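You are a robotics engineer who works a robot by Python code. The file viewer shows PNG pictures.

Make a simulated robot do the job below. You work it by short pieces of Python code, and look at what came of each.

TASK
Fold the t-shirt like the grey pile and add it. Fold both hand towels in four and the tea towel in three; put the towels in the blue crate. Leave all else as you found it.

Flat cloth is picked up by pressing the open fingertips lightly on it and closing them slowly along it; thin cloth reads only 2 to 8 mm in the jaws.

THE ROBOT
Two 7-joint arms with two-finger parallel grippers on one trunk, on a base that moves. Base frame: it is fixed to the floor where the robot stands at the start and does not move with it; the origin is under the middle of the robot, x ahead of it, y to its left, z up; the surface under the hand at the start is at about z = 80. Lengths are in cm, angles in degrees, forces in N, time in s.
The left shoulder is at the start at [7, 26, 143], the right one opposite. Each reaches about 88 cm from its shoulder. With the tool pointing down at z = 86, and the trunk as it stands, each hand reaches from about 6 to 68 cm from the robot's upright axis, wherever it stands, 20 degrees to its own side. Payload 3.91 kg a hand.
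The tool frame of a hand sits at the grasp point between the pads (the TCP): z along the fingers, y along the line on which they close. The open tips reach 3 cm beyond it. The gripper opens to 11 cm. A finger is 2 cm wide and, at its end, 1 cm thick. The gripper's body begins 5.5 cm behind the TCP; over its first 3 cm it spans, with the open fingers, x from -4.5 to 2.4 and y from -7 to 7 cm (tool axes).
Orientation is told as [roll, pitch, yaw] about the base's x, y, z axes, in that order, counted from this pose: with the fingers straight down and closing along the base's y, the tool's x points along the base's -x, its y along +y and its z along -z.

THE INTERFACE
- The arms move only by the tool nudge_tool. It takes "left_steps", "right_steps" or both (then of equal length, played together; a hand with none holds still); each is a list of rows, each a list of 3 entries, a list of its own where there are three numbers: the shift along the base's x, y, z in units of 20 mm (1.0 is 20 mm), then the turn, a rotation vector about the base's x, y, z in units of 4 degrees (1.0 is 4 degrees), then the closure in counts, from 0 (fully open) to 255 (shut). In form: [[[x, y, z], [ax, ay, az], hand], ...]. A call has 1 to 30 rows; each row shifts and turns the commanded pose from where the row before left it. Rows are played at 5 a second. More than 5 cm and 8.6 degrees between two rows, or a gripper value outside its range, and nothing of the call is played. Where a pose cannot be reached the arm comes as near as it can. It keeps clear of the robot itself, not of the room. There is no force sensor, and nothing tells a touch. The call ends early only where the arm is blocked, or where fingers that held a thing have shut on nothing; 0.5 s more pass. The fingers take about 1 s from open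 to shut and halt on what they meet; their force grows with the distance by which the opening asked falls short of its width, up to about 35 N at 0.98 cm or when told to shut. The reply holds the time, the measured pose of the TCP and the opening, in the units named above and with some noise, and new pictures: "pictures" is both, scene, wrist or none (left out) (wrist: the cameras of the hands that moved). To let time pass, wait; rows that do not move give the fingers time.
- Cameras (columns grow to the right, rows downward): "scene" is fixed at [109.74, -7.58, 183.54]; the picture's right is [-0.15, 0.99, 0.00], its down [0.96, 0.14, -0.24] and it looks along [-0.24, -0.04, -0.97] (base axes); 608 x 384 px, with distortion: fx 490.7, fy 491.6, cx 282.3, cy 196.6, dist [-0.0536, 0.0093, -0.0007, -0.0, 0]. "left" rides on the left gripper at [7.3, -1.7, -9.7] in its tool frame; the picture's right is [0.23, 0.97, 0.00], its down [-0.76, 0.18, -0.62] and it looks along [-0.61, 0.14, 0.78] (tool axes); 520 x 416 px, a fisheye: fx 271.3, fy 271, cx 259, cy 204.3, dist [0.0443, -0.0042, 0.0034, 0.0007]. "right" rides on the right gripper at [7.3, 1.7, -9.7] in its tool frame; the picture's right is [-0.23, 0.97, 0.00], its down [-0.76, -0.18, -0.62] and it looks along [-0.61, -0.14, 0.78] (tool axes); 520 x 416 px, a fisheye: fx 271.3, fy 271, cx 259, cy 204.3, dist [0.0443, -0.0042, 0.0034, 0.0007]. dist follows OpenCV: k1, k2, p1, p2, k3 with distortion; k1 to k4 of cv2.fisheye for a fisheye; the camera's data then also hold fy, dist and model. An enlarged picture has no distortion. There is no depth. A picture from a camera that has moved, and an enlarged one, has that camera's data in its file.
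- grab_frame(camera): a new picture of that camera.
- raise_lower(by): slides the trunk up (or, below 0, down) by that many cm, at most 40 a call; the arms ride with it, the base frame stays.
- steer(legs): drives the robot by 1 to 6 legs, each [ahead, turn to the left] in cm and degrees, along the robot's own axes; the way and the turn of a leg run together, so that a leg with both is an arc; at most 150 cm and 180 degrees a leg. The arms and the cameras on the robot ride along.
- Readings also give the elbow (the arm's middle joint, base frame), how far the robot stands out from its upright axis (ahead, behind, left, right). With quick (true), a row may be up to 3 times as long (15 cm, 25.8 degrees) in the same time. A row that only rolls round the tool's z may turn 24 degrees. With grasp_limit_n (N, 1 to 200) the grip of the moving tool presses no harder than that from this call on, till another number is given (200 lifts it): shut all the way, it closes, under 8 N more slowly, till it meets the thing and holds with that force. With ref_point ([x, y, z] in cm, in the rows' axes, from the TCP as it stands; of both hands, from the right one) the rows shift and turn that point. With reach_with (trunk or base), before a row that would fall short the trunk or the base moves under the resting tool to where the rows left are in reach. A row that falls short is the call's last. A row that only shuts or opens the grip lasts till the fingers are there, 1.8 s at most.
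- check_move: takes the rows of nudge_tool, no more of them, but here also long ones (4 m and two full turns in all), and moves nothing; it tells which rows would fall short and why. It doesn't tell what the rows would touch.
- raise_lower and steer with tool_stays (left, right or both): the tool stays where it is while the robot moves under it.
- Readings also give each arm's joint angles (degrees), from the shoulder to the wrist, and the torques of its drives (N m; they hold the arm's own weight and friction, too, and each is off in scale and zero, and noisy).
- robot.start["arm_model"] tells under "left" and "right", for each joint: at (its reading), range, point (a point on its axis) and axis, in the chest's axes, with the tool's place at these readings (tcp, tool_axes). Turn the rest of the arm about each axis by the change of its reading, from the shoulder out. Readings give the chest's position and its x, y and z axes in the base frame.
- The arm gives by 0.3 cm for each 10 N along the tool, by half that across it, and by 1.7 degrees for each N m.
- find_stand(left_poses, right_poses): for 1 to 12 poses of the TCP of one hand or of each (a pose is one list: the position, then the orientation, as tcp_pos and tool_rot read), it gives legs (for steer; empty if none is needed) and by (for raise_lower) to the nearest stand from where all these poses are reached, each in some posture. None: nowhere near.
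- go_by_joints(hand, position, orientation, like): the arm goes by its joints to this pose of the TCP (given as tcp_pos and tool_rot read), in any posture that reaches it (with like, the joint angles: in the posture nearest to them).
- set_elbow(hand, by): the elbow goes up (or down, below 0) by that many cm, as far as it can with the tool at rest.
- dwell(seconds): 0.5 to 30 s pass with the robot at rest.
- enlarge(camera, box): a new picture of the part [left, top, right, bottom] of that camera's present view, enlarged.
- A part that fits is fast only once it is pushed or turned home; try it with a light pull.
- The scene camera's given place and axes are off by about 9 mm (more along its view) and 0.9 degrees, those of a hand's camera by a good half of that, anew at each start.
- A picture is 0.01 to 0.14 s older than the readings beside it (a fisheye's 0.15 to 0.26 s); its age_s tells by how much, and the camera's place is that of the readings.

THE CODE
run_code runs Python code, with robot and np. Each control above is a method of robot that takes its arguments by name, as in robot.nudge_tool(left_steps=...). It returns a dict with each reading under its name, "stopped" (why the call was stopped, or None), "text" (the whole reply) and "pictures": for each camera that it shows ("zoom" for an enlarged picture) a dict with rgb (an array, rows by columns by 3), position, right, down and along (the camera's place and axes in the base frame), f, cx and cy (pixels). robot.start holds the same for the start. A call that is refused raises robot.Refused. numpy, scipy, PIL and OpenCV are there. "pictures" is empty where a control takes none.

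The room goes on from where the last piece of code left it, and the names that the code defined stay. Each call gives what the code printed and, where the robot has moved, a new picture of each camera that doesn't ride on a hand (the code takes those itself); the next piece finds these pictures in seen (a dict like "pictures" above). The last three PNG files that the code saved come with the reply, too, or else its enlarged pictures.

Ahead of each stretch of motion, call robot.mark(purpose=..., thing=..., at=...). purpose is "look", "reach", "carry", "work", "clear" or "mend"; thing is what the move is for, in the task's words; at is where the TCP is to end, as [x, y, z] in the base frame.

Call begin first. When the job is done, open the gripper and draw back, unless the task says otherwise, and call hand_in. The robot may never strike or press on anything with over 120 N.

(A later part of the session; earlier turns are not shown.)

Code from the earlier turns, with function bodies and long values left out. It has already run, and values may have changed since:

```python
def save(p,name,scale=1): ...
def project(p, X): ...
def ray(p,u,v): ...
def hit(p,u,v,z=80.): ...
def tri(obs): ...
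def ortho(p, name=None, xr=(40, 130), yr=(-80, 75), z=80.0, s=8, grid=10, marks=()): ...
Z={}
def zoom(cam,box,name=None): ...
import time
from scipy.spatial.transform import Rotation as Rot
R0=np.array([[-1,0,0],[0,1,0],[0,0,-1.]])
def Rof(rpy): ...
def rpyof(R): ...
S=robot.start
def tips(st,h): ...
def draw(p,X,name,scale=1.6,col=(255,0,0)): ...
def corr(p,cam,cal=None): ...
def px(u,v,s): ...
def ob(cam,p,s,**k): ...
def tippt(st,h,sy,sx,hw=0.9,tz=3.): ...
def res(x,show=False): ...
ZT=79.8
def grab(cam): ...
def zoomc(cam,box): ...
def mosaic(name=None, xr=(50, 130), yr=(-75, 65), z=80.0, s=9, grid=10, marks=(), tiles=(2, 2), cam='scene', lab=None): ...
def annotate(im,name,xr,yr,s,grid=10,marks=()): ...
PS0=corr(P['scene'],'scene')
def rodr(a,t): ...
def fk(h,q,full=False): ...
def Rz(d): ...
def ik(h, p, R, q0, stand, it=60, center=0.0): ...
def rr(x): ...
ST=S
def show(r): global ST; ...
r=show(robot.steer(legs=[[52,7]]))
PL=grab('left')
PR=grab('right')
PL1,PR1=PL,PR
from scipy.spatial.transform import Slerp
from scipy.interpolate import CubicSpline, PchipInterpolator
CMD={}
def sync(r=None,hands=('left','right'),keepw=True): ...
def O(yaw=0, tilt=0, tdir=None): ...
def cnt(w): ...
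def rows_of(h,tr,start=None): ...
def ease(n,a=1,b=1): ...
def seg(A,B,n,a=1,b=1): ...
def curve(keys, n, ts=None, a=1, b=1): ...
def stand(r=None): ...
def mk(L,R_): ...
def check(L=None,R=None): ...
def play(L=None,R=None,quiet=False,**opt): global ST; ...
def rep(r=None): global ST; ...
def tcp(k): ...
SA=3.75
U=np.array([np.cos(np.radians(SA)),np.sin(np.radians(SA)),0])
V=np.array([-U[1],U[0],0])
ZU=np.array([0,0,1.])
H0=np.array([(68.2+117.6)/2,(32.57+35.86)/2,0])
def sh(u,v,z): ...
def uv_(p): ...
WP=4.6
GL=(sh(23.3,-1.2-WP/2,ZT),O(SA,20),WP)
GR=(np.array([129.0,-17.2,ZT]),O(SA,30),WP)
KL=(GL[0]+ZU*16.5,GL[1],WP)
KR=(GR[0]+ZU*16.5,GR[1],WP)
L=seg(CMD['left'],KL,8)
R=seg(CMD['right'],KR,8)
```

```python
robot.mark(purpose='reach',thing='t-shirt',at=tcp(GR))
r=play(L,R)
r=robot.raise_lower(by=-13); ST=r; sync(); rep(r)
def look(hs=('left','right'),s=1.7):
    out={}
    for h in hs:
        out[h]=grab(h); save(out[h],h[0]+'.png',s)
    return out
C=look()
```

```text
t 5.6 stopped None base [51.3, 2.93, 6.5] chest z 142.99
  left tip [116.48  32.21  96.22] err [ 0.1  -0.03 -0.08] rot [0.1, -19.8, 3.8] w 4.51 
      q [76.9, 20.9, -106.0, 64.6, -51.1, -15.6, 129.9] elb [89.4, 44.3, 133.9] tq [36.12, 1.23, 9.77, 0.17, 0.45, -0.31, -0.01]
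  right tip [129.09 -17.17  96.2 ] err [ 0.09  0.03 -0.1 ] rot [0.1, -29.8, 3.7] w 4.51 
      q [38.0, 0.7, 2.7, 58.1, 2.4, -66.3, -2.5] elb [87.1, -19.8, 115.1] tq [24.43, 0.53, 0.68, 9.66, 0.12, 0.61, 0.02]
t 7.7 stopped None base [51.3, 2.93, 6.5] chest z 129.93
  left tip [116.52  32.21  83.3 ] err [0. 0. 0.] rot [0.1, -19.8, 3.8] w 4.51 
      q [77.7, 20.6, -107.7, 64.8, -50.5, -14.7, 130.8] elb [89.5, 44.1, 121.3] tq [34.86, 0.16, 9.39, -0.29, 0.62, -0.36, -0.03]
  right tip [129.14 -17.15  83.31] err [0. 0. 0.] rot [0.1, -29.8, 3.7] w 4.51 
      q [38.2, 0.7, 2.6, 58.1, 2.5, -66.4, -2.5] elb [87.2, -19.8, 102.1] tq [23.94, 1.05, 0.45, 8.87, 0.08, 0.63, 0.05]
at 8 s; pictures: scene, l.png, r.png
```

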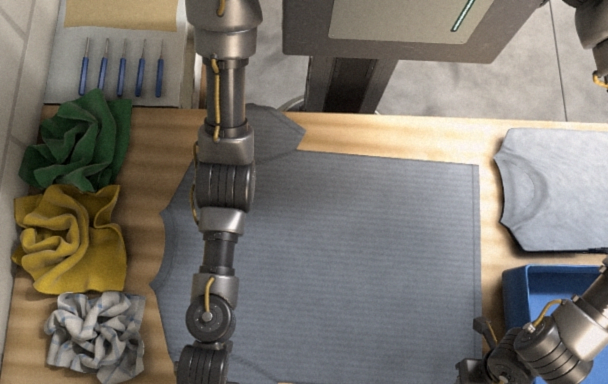

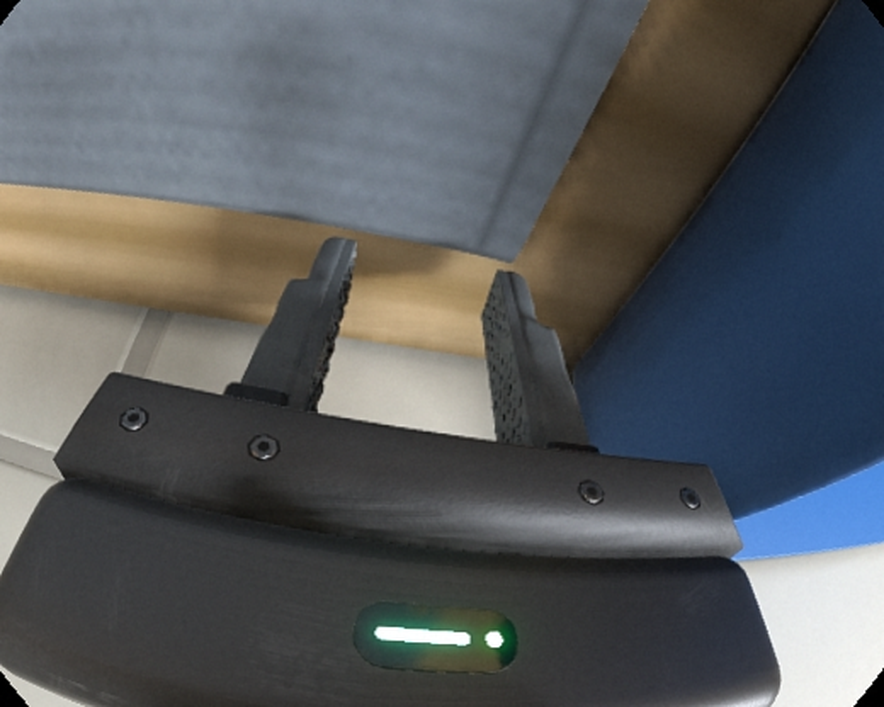

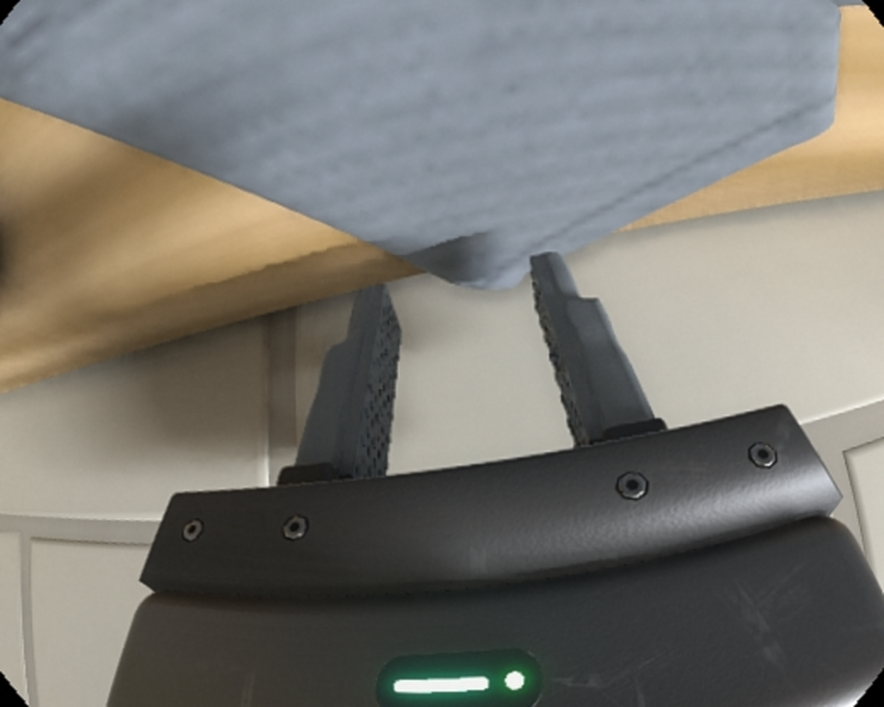

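```python
print(tri([(C['left'],*px(514,262,1.7)),(PL1,*px(423,303,2))]), hit(C['left'],*px(514,262,1.7),80))
print(tri([(C['right'],*px(833,127,1.7)),(PR1,*px(752,387,2))]), hit(C['right'],*px(833,127,1.7),80))
def feet(G):
    p,R,w=G; return [p+R@np.array([sx*.95,sy*(w/2+dy),0]) for sx in(-1,1) for sy in(-1,1) for dy in(0,1)]
ortho(C['left'],'l.png',xr=(106,126),yr=(22,42),s=36,grid=2,marks=feet(GL))
ortho(C['right'],'r.png',xr=(119,137),yr=(-28,-4),s=36,grid=2,marks=feet(GR))
```

```text
(array([117.27894972,  35.86487591,  80.49979504]), [np.float64(0.010225871120908937), np.float64(0.010225871120902131)]) [117.77724838  36.0826911   80.        ]
(array([125.16286895,  -3.4771056 ,  80.58798621]), [np.float64(0.2023830767015174), np.float64(0.20238307670150915)]) [126.00262966  -2.54485728  80.        ]
at 8 s; pictures: l.png, r.png
```

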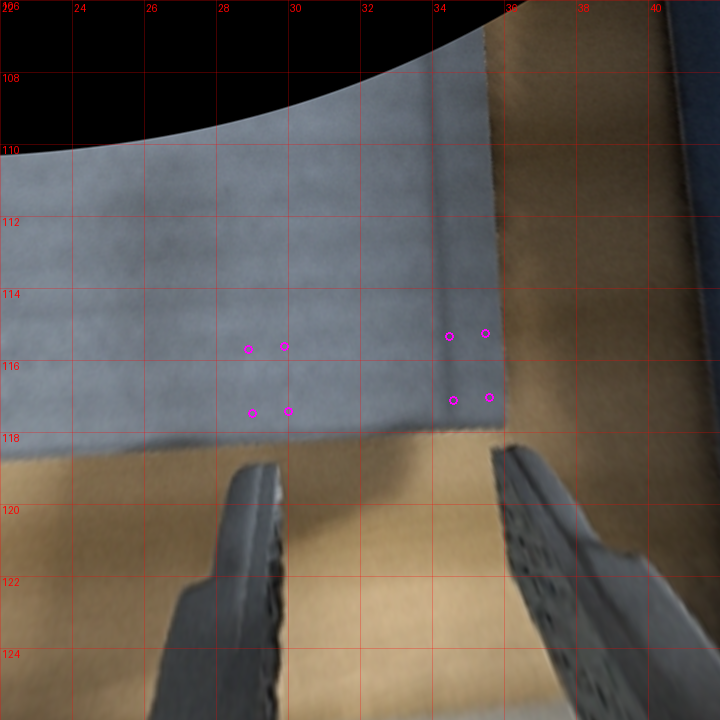

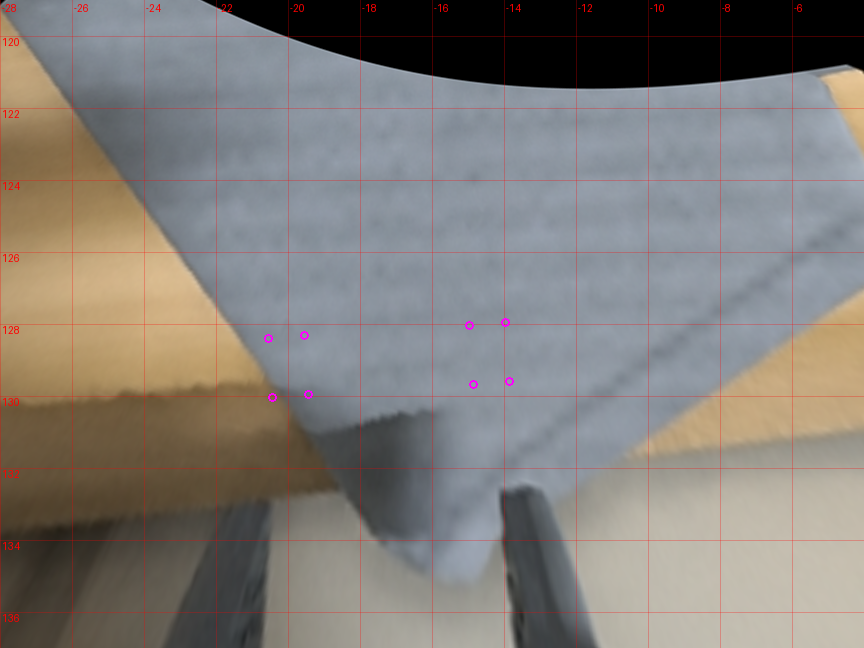

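```python
def at(G,z=None,w=None,d=(0,0,0)):
    p=np.array(G[0],float)+np.array(d)
    if z is not None: p[2]=z
    return (p,G[1],G[2] if w is None else w)
def lowz(G):  # how far the lowest tip corner lies under the tip centre
    return abs(G[1][2,0])*.95+abs(G[1][2,1])*(G[2]/2+.5)
def touch(G,z): return at(G,z+lowz(G))
def force(h,r,r0):
    q=np.array(r[h+'_joint angles']); p,R,pts,axs=fk(h,q,True); tip=p+3*R[:,2]
    J=np.cross(axs,tip-pts)/100
    dt=np.array(r[h+'_joint torques'])-np.array(r0[h+'_joint torques'])
    W=1/np.array([1.,1.,.6,.6,.15,.15,.1])
    return np.round(Rz(r['robot x, y, heading'][2])@np.linalg.lstsq(J*W[:,None],dt*W,rcond=None)[0],1)
r0=ST
GL=touch(GL,79.95); GR=touch(GR,79.95)
r=play(seg(CMD['left'],GL,5),seg(CMD['right'],GR,5))
print(force('left',r,r0),force('right',r,r0))
C=look()
```

```text
t 9.2 stopped None base [51.3, 2.93, 6.5] chest z 129.95
  left tip [116.4   32.3   80.55] err [0.02 0.05 0.27] rot [0.2, -20.4, 3.8] w 4.51 
      q [74.5, 19.6, -108.1, 61.3, -47.0, -15.2, 128.4] elb [89.2, 43.4, 119.3] tq [29.46, 0.07, 7.33, 0.67, 0.11, 0.05, 0.01]
  right tip [129.   -17.18  80.72] err [-0.    0.02  0.3 ] rot [-0.2, -30.4, 3.9] w 4.51 
      q [37.9, 0.7, 2.5, 53.4, 2.4, -61.0, -2.4] elb [87.1, -19.8, 102.0] tq [19.87, 0.13, -0.48, 6.93, 0.16, 0.15, 0.02]
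[ 0.4 -0.5 -9. ] [ 0.6  0.4 -5.6]
at 9 s; pictures: scene, l.png, r.png
```

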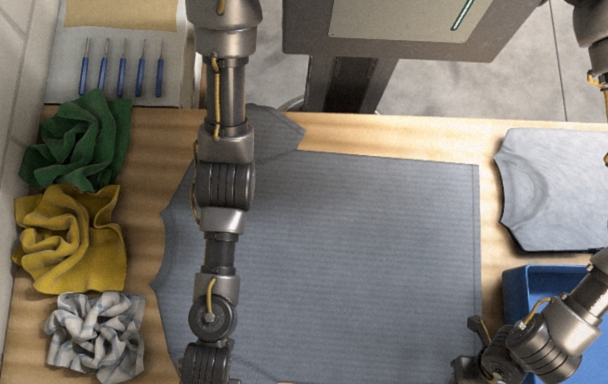

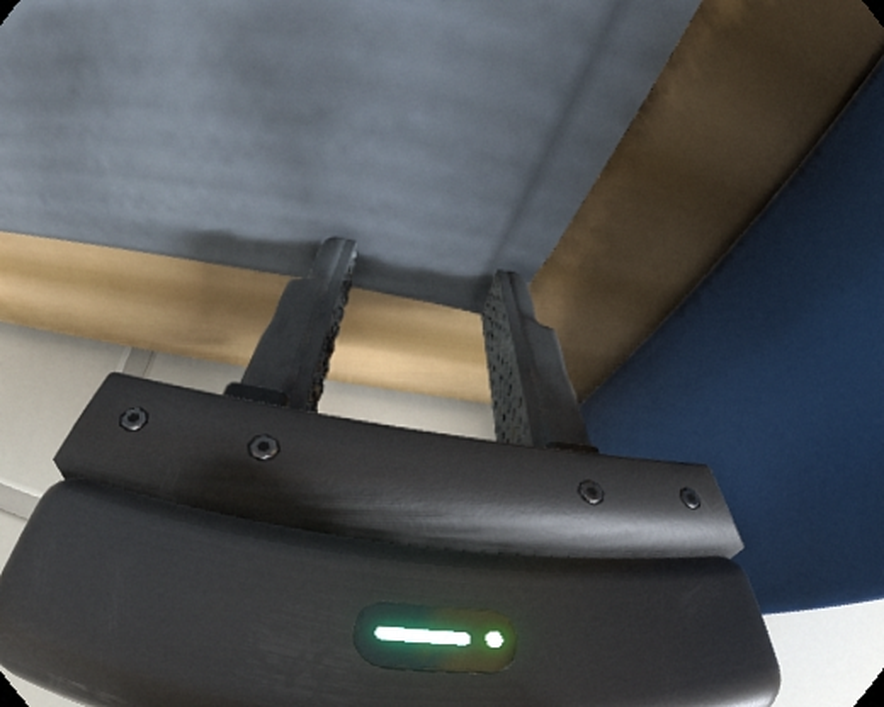

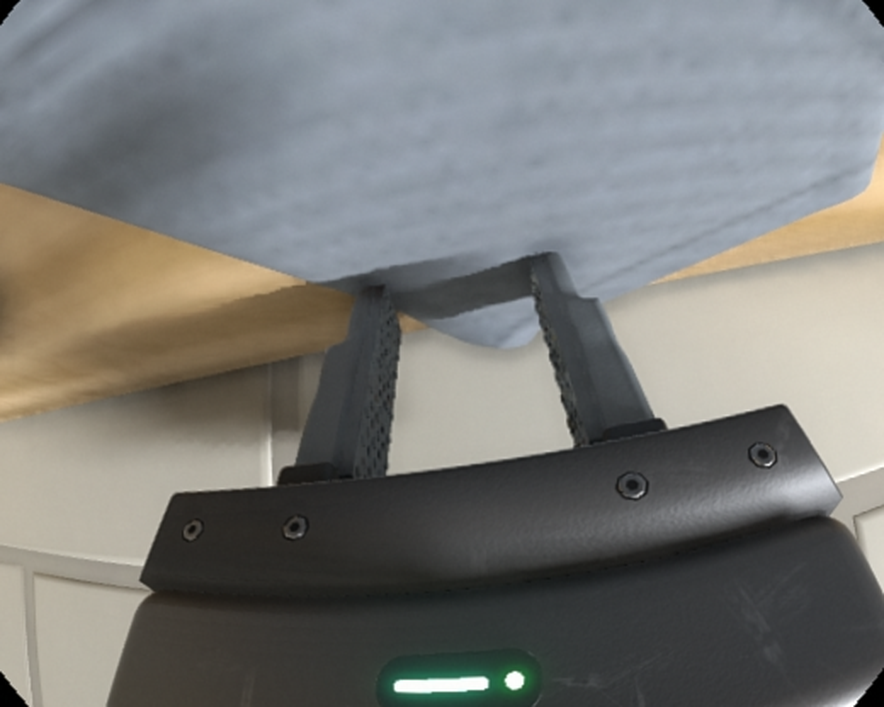

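```python
ZT=80.0
def closing(G,shift=(0,0,0),n=6,hold=2):
    out=[]
    for i in range(1,n+1):
        s=i/n; out.append((np.array(G[0])+np.array(shift)*s,G[1],G[2]*(1-s)))
    return out+[out[-1]]*hold
robot.mark(purpose='work',thing='t-shirt',at=tcp(GR))
t0=time.time()
r=play(closing(GL,-V*1.9),closing(GR))
print(time.time()-t0)
C=look()
```

```text
t 11.2 stopped None base [51.3, 2.93, 6.5] chest z 129.93
  left tip [116.46  30.37  80.55] err [-0.04  0.02  0.28] rot [0.1, -20.2, 3.5] w 0.34 
      q [74.3, 17.6, -107.3, 60.7, -48.2, -15.9, 129.2] elb [89.7, 42.2, 119.0] tq [29.18, -1.33, 7.12, 0.56, 0.22, 0.21, -0.02]
  right tip [128.96 -17.18  80.72] err [-0.04  0.02  0.3 ] rot [0.0, -30.7, 3.9] w 0.38 
      q [37.6, 0.7, 2.9, 53.9, 2.0, -60.9, -2.4] elb [86.9, -19.8, 101.8] tq [19.26, 1.77, 0.75, 6.62, 0.22, -0.2, 0.15]
55.47964119911194
at 11 s; pictures: scene, l.png, r.png
```

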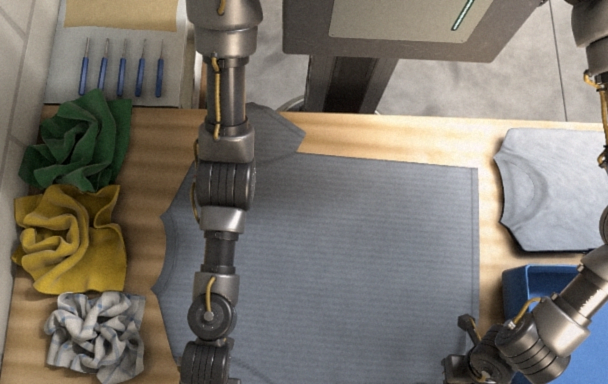

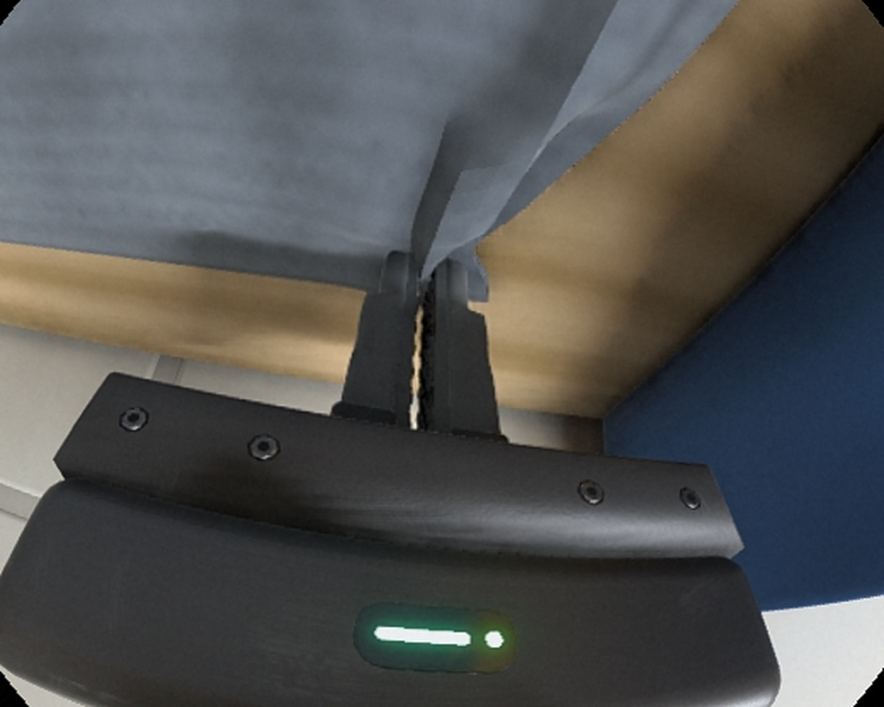

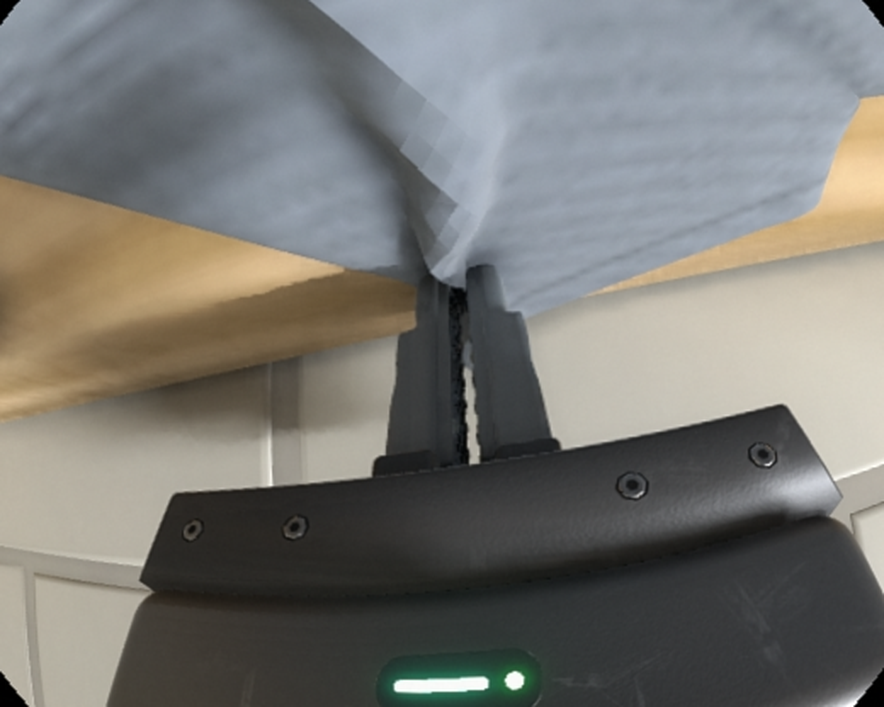

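```python
def arc(A,B,H,n,s0=0,s1=1,a=1,b=1):
    sl=Slerp([0,1],Rot.from_matrix([A[1],B[1]])); out=[]
    for e in ease(n,a,b):
        s=s0+(s1-s0)*e
        p=np.array(A[0])+(np.array(B[0])-A[0])*s+ZU*H*np.sin(np.pi*s)**0.9
        out.append((p,sl(min(s,1)).as_matrix(),A[2]))
    return out
AL=CMD['left']; AR=CMD['right']
uL,vL=uv_(AL[0]); uR,vR=uv_(AR[0]); print(uL,vL,uR,vR)
BL=(sh(27.4-uL+1.0,vL,81.8),O(SA,40),0); BR=(sh(27.4-uR+1.0,vR,81.8),O(SA,42),0)
L=arc(AL,BL,6.3,16,s1=0.93); R=arc(AR,BR,13,16,s1=0.93)
check(L,R)
robot.mark(purpose='work',thing='t-shirt',at=tcp(BR))
r=play(L,R)
C=look(); _=mosaic('m.png',xr=(60,125),yr=(-45,45),s=12,grid=5)
```

```text
23.3 -5.4 32.66 -53.67
left_steps rows 16 max step 1.9 cm 1.8 deg
right_steps rows 16 max step 3.8 cm 1.1 deg
right hand would fall short: row 14, 15, 16 (row 14: the arm can't take that pose from this posture; short by 2.0 cm and 1.0 degrees; another posture of the arm reaches the last pose; with reach_with the robot looks for a place from which the rows are in reach)
t 14.6 stopped None base [51.3, 2.93, 6.5] chest z 130.03
  left tip [100.25  29.35  83.79] err [0.64 0.11 0.49] rot [-0.2, -38.0, 3.7] w 0.34 
      q [70.8, 35.9, -114.4, 114.4, -37.5, -62.8, 143.0] elb [83.1, 52.8, 118.2] tq [26.32, 3.0, 9.4, 2.49, 0.44, -0.58, -0.04]
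  right tip [ 97.43 -19.32  87.75] err [2.69 0.12 2.74] rot [-0.2, -40.4, 4.0] w 0.38 
      q [-11.9, 18.1, -3.3, 133.4, -33.1, -78.0, 50.9] elb [58.41, -34.1, 94.1] tq [5.84, 4.3, 2.81, 7.58, 0.99, 0.34, 0.06]
at 15 s; pictures: scene, l.png, r.png, m.png
```

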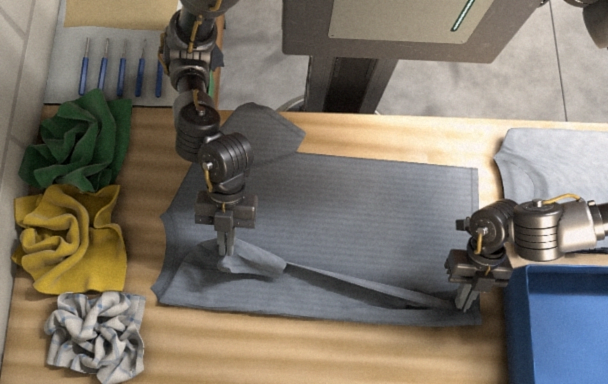

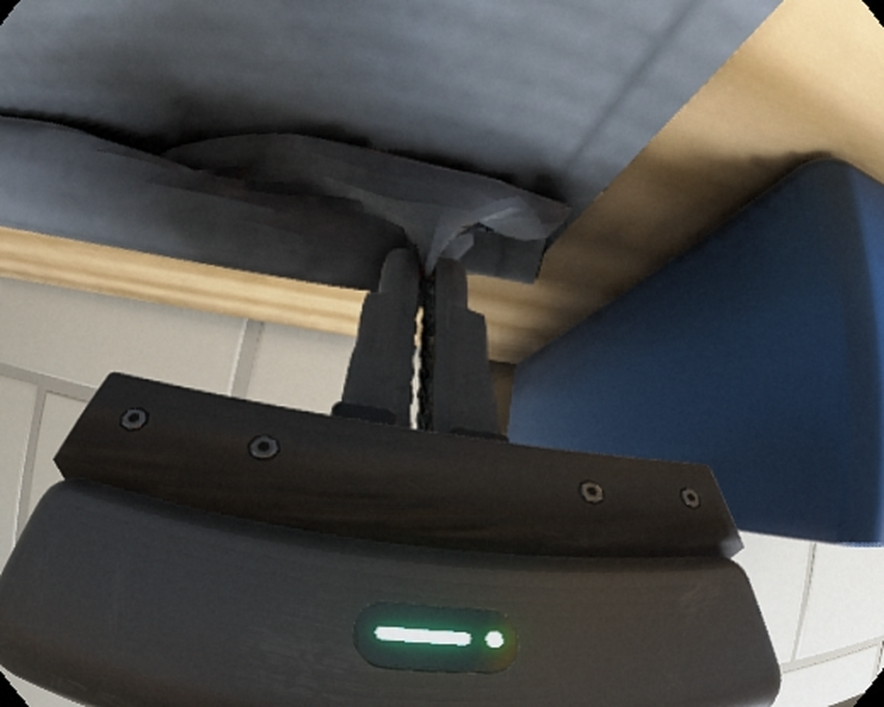

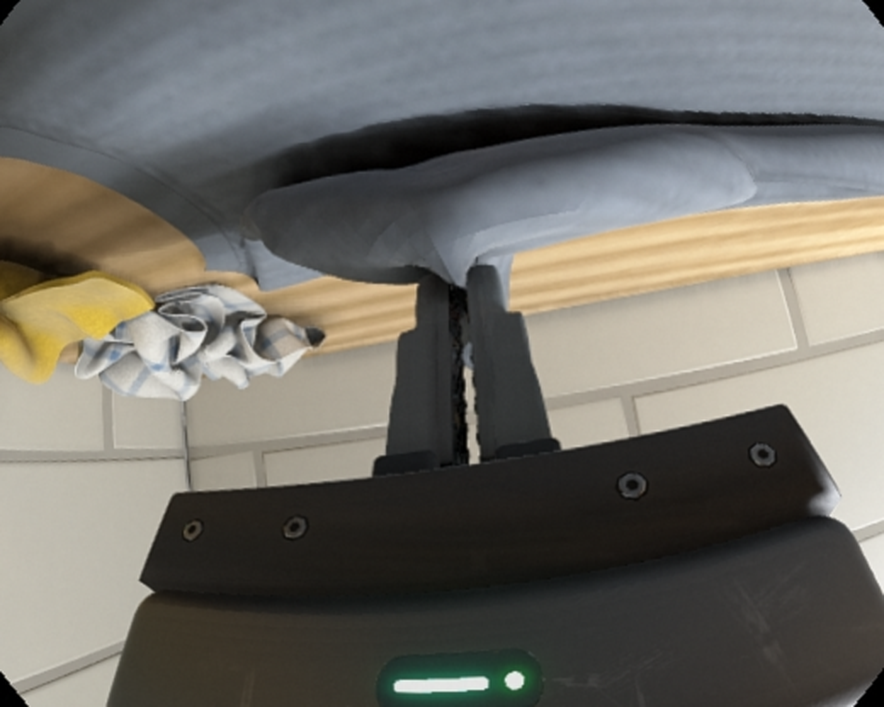

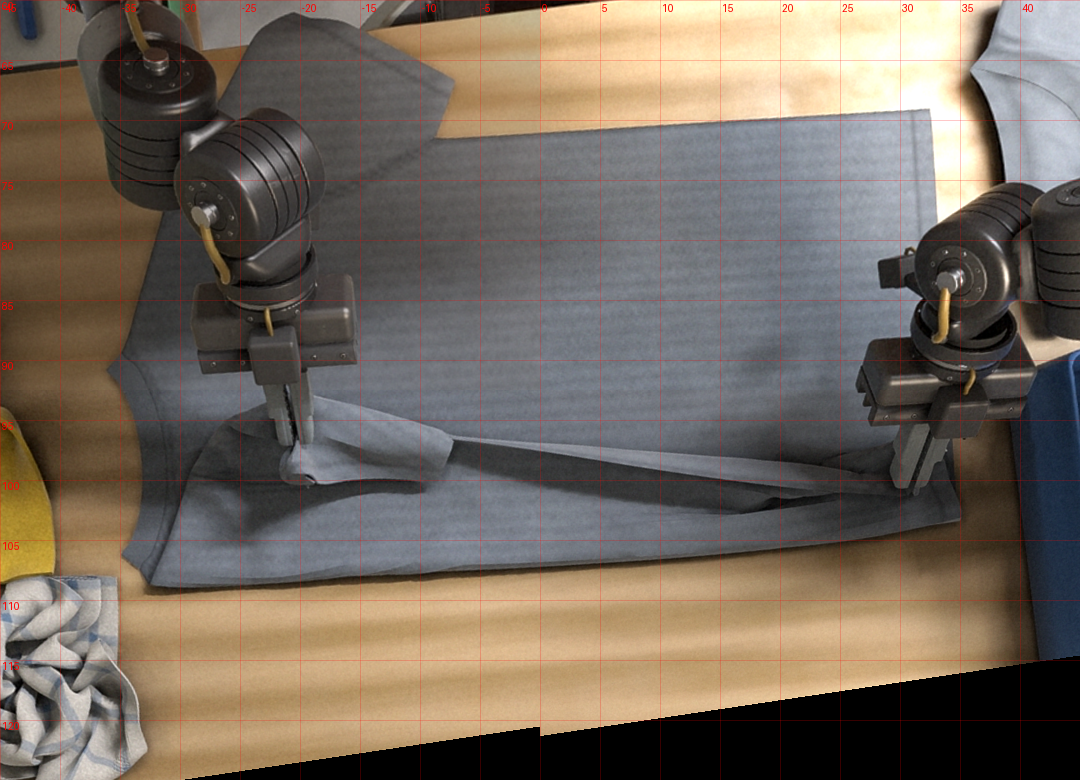

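```python
def ok(L=None,R=None):
    kw,n=mk(L,R)
    if n>30:
        g=int(np.ceil(n/30)); idx=list(range(g-1,n,g))
        if idx[-1]!=n-1: idx.append(n-1)
        idx=idx[-30:]
        pad=lambda t:[ (list(t)+[t[-1]]*(n-len(t)))[i] for i in idx] if t else None
        kw,_=mk(pad(L),pad(R))
    t=robot.check_move(**kw)['text']
    if 'every row is in reach' not in t: print('CHECK:',t); return False
    return True
def go(L=None,R=None,**opt):
    if not ok(L,R): raise RuntimeError('not in reach, nothing moved')
    return play(L,R,**opt)
robot.mark(purpose='mend',thing='t-shirt',at=[100,-19,88])
r=robot.raise_lower(by=11,tool_stays='both'); ST=r; sync(); rep(r)
OL=O(SA,40); OR=O(SA,42)
vL=uv_(CMD['left'][0])[1]; vR=uv_(CMD['right'][0])[1]; print(uv_(CMD['left'][0]),uv_(CMD['right'][0]))
kl=[CMD['left']]+[(sh(u,vL,ZT+z),OL,0) for u,z in [(10,8.5),(13.2,11.6),(16.6,8.6),(13.5,4.6)]]
kr=[CMD['right']]+[(sh(u,vR,ZT+z),OR,0) for u,z in [(7.5,15),(13.8,19.6),(17,16.5),(7.5,7)]]
ts=[0,1,2,2.9,4.3]
L=curve(kl,16,ts); R=curve(kr,16,ts)
r=go(L,R)
C=look(); _=mosaic('m.png',xr=(60,125),yr=(-45,45),s=12,grid=5,marks=[sh(14.4,v,0) for v in range(-65,1,13)])
```

```text
t 16.4 stopped None base [51.3, 2.93, 6.5] chest z 130.17
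  left tip [100.23  29.31  83.84] err [0. 0. 0.] rot [-0.2, -38.0, 3.7] w 0.34 
      q [70.7, 35.9, -114.5, 114.2, -37.0, -62.7, 142.7] elb [83.1, 52.8, 118.3] tq [25.43, 2.74, 9.36, 2.51, 0.5, -0.69, -0.04]
  right tip [ 97.42 -19.31  87.68] err [0. 0. 0.] rot [-0.3, -40.4, 4.0] w 0.38 
      q [-9.0, 20.8, -3.2, 133.0, -48.7, -77.9, 68.0] elb [60.5, -35.6, 94.7] tq [6.44, 4.73, 3.09, 7.2, 1.2, 0.13, 0.14]
[ 7.   -5.38] [  1.01 -53.71]
t 20.6 stopped None base [51.3, 2.93, 6.5] chest z 130.26
  left tip [106.67  29.68  84.59] err [-0.05 -0.05 -0.01] rot [0.3, -40.0, 3.5] w 0.34 
      q [72.5, 33.7, -112.7, 104.4, -33.2, -55.9, 136.3] elb [84.4, 51.71, 119.2] tq [28.01, 1.52, 10.74, 1.65, 0.62, -0.6, -0.02]
  right tip [103.86 -18.91  87.01] err [-0.03 -0.02  0.01] rot [0.0, -42.0, 3.5] w 0.38 
      q [-6.6, 1.9, -1.7, 123.2, 7.3, -74.5, -2.2] elb [60.3, -23.4, 92.3] tq [7.55, 1.32, 0.62, 8.16, 0.28, 0.64, 0.18]
at 21 s; pictures: scene, l.png, r.png, m.png
```

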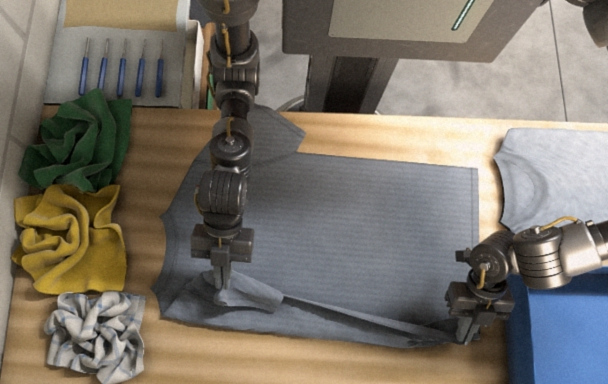

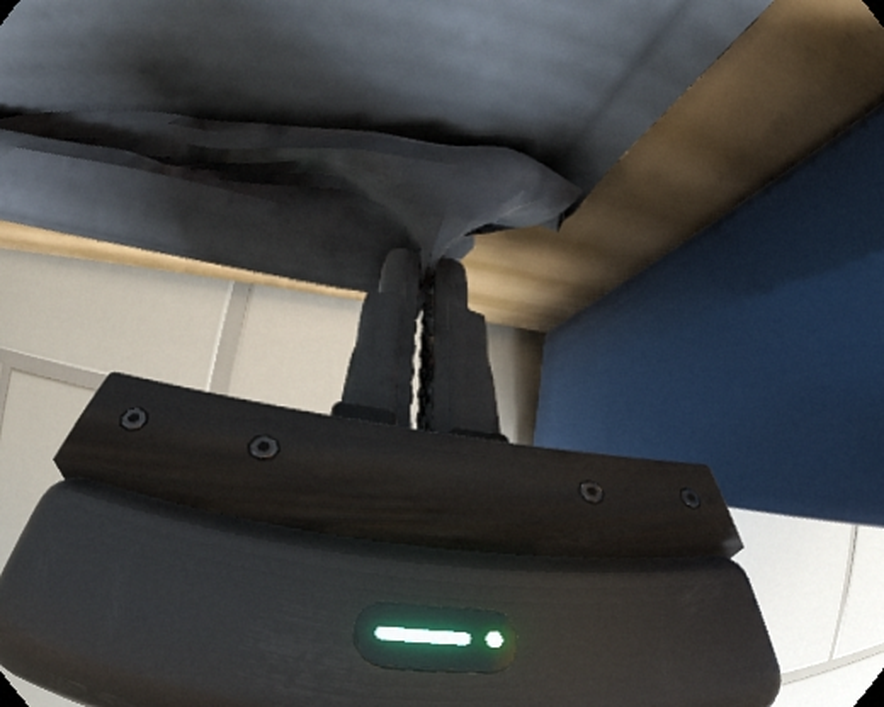

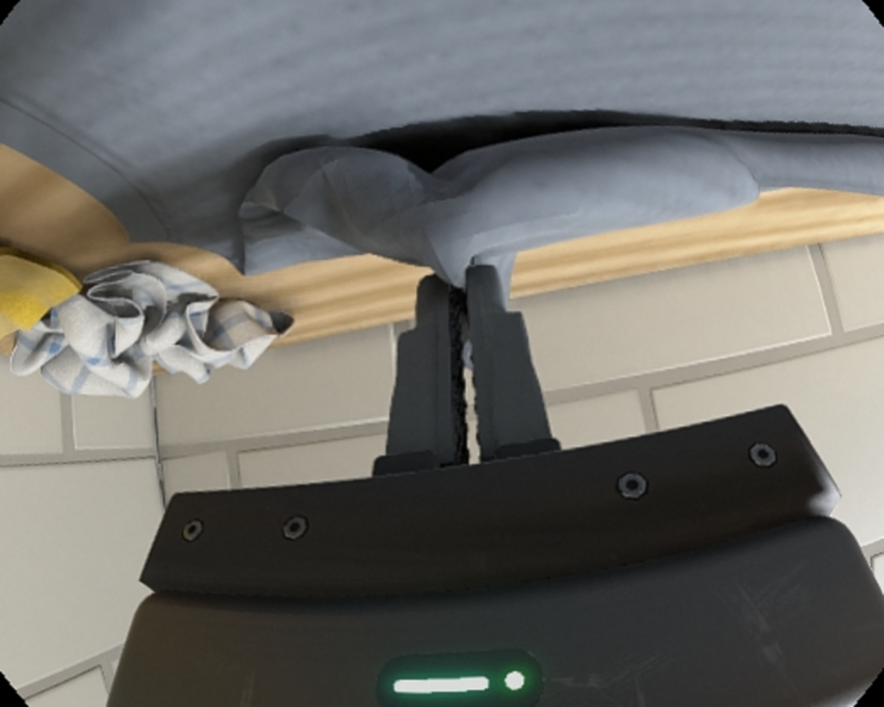

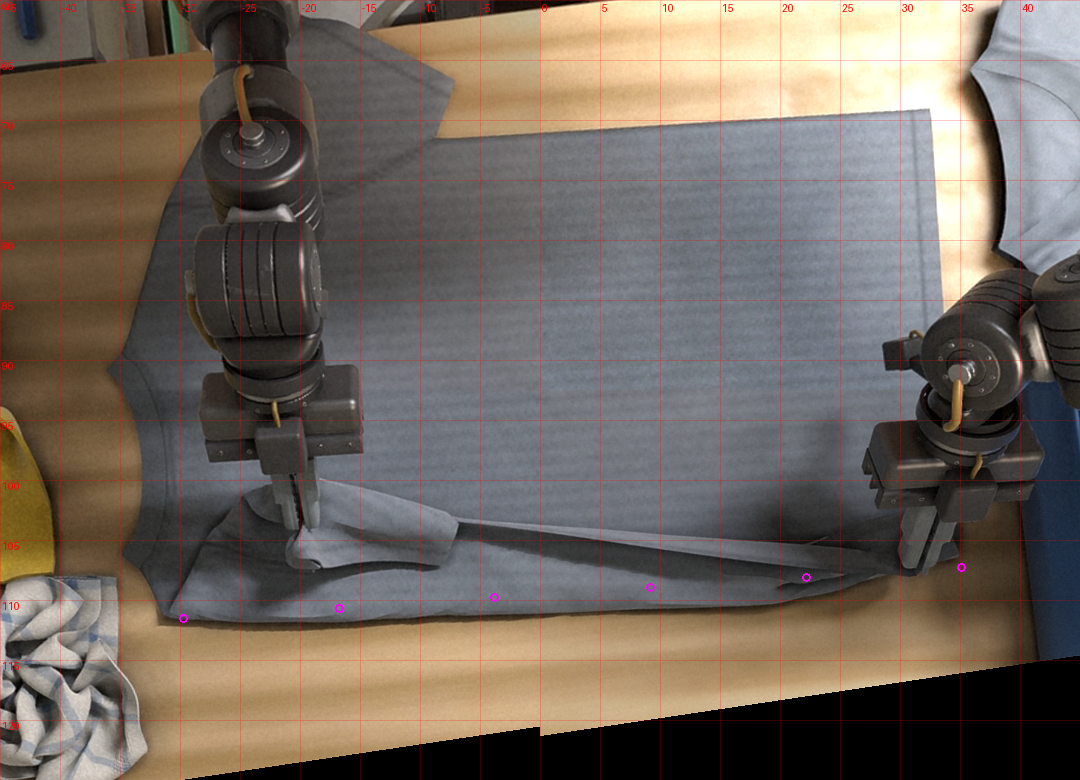

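```python
print(r['text'][:300])
robot.mark(purpose='clear',thing='t-shirt',at=[95,-19,94])
kl=(sh(11.3,vL+0.3,ZT+3.4),OL,0); kr=(sh(3.5,vR,ZT+4.2),OR,0)
L=seg(CMD['left'],kl,4,b=0); R=seg(CMD['right'],kr,4,b=0)
L+=[at(kl,w=3,d=-U*.6),at(kl,w=5,d=-U*1.8)]; R+=[at(kr,w=3,d=-U*.8),at(kr,w=5,d=-U*2)]
L+=seg(L[-1],(sh(2,vL-1,ZT+11),O(SA,25),5),6,a=0); R+=seg(R[-1],(sh(-6,vR,ZT+11),O(SA,20),5),6,a=0)
r=go(L,R)
C=look(); _=mosaic('m.png',xr=(60,125),yr=(-45,45),s=12,grid=5,marks=[sh(14.4,v,0) for v in range(-65,1,13)])
```

```text
time: 20.6
left_tcp_pos: [104.75, 29.55, 86.89]
left_tool_rot: [0.3, -40.0, 3.5]
left_grip_width: 0.34
left_joint angles: [72.5, 33.7, -112.7, 104.4, -33.2, -55.9, 136.3]
left_joint torques: [28.01, 1.52, 10.74, 1.65, 0.62, -0.6, -0.02]
left_elbow: [84.4, 51.71, 119.2]
right_tcp_pos: [101.86, -19.03
CHECK: left hand would fall short: row 12 (row 12: the arm would meet the robot's body; short by 0.3 cm and 0.0 degrees; another posture of the arm reaches the last pose; with reach_with the robot looks for a place from which the rows are in reach)
Traceback (most recent call last):
  File "code23", line 8, in <module>
    r=go(L,R)
  File "code22", line 14, in go
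    if not ok(L,R): raise RuntimeError('not in reach, nothing moved')
                    ^^^^^^^^^^^^^^^^^^^^^^^^^^^^^^^^^^^^^^^^^^^^^^^^^
RuntimeError: not in reach, nothing moved
at 21 s; pictures: scene
```

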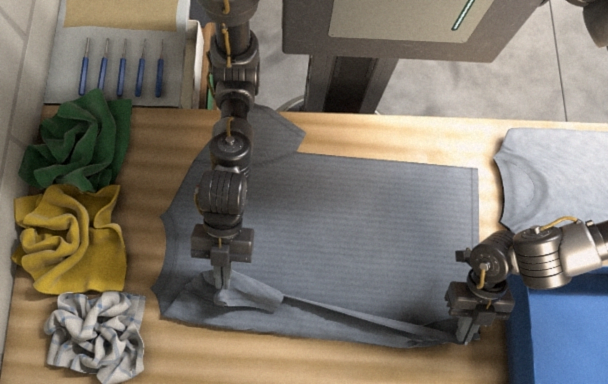

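```python
L=L[:6]; R=R[:6]
L+=seg(L[-1],(sh(6,vL-0.5,ZT+5.5),O(SA,30),5),3,a=0); R+=seg(R[-1],(sh(-1.5,vR,ZT+6),O(SA,28),5),3,a=0)
r=go(L,R)
r=robot.raise_lower(by=12.5); ST=r; sync(); rep(r); print(r['text'][-300:])
C=look(); _=mosaic('m.png',xr=(60,125),yr=(-45,45),s=12,grid=5,marks=[sh(14.4,v,0) for v in range(-65,1,13)])
```

```text
t 23.4 stopped None base [51.3, 2.93, 6.5] chest z 130.25
  left tip [99.2  28.79 85.52] err [-0.07  0.05  0.02] rot [0.2, -30.4, 3.9] w 5.04 
      q [72.5, 33.4, -106.9, 115.2, -61.1, -53.7, 160.5] elb [84.6, 51.4, 119.4] tq [26.55, 1.43, 9.45, 1.81, 0.21, -0.48, 0.02]
  right tip [ 94.86 -19.5   86.01] err [-0.06 -0.03  0.01] rot [0.1, -28.1, 3.7] w 4.99 
      q [-12.1, 9.5, -8.5, 132.6, 12.3, -91.9, 2.9] elb [57.3, -28.4, 93.0] tq [5.64, 2.1, 1.05, 8.17, 0.06, 0.36, 0.11]
t 25.6 stopped None base [51.3, 2.93, 6.5] chest z 142.83
  left tip [99.25 28.82 97.96] err [0. 0. 0.] rot [0.2, -29.8, 3.9] w 5.04 
      q [72.5, 33.3, -106.7, 114.8, -61.2, -53.0, 160.3] elb [84.7, 51.4, 132.0] tq [27.15, 2.02, 10.24, 2.42, 0.24, -0.51, 0.0]
  right tip [ 94.91 -19.46  98.44] err [0. 0. 0.] rot [0.0, -28.1, 3.7] w 4.99 
      q [-12.2, 9.3, -8.4, 132.3, 12.2, -91.6, 2.8] elb [57.31, -28.3, 105.6] tq [5.62, 2.25, 0.65, 8.46, 0.22, 0.39, 0.08]
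0.22, 0.39, 0.08]
right_elbow: [57.31, -28.3, 105.6]
trunk travel left (down, up): [-93.8, 0.2]
robot x, y, heading: [51.3, 2.93, 6.5]
stands out: [51.0, 28.0, 52.0, 38.0]
chest position: [51.58, 2.97, 142.83]
chest axes: [[0.9935, 0.1141, -0.0003], [-0.1141, 0.9935, -0.0001], [0.0002, 0.0002, 1.0]]
at 26 s; pictures: scene, l.png, r.png, m.png
```

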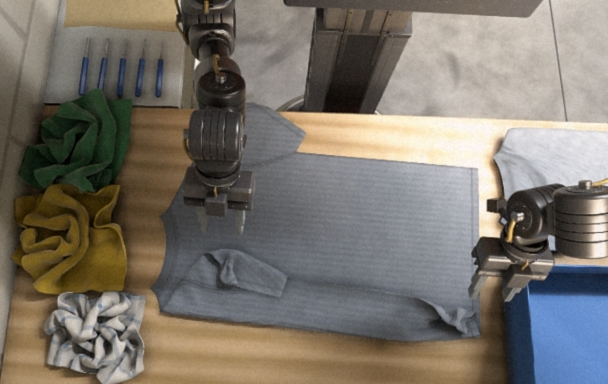

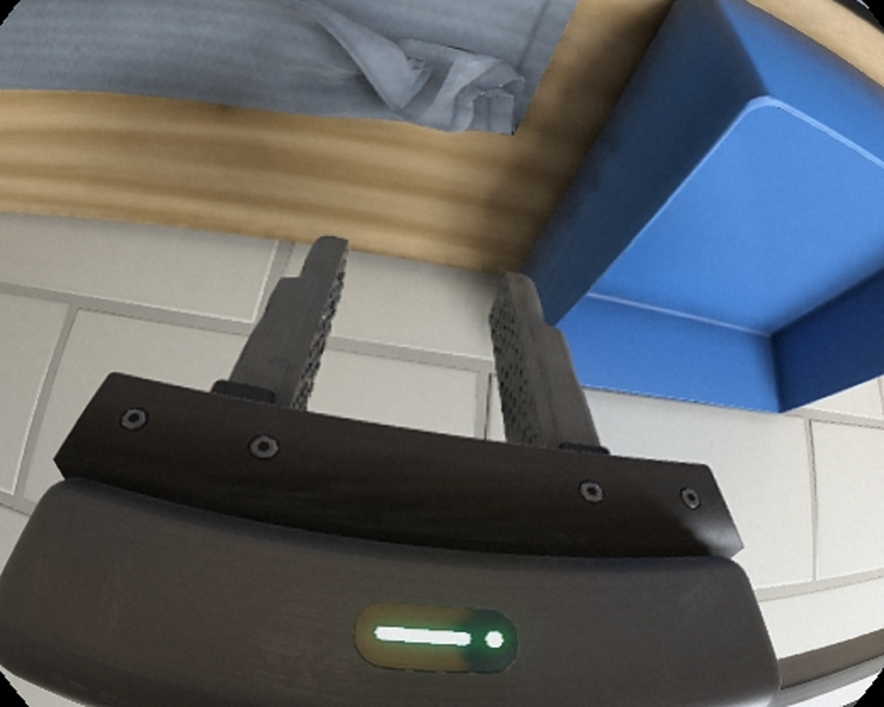

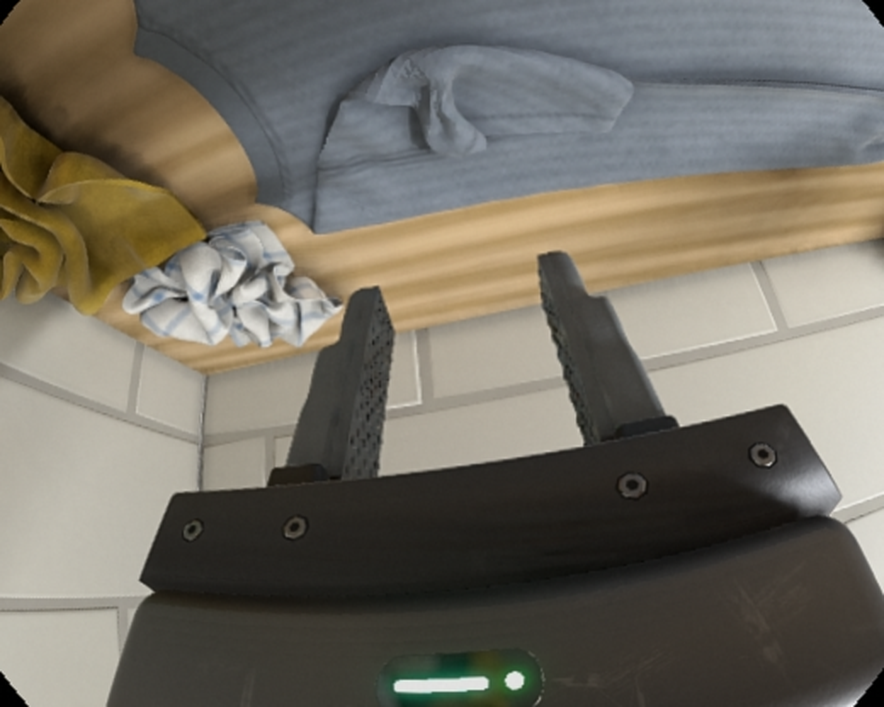

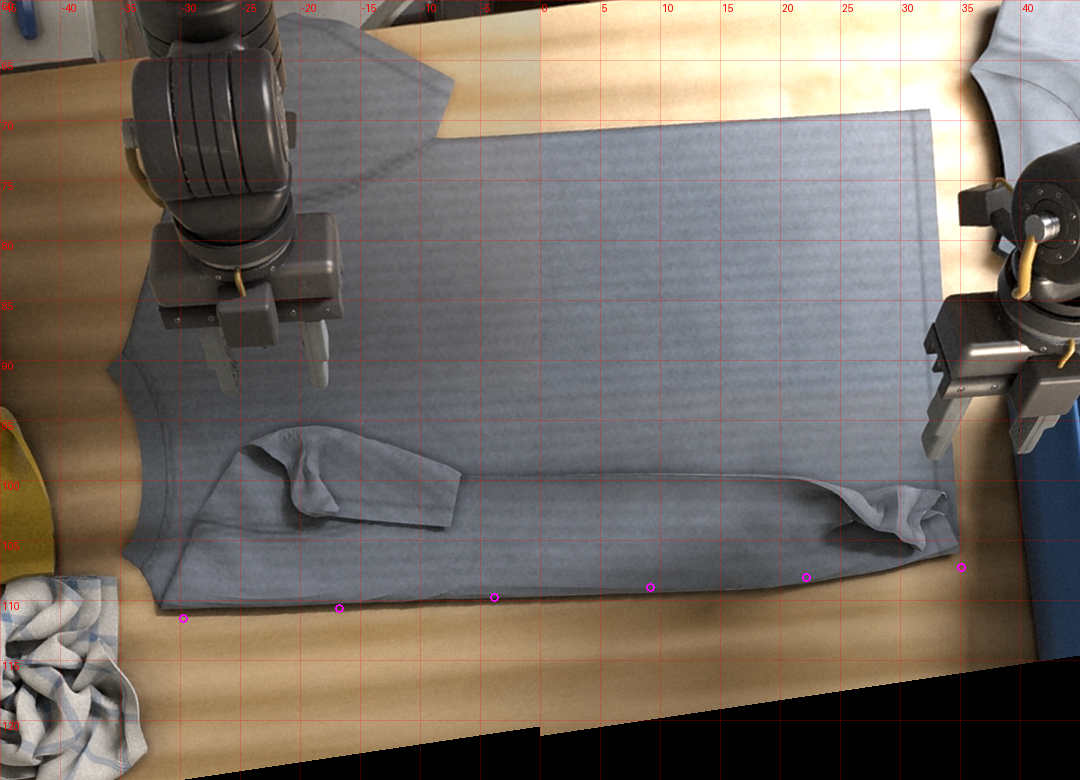

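```python
def zoomw(cam,c,rad,name=None,s=1.6):
    p=grab(cam); c=np.array(c,float)
    uv=project(p,np.array([c+[a*rad,b*rad,0] for a in(-1,1) for b in(-1,1)])); hh,ww=p['rgb'].shape[:2]
    box=[max(0,uv[:,0].min()),max(0,uv[:,1].min()),min(ww,uv[:,0].max()),min(hh,uv[:,1].max())]
    q=zoomc(cam,box)
    if name: save(q,name,s)
    return q
z1=zoomw('scene',[102,29,80.5],6.5,'z1.png',1.8)
z2=zoomc('left',[170,0,330,100]); save(z2,'z2.png',1.8)
z3=zoomc('right',[180,10,390,130]); save(z3,'z3.png',1.8)
```

```text
at 26 s; pictures: z1.png, z2.png, z3.png
```

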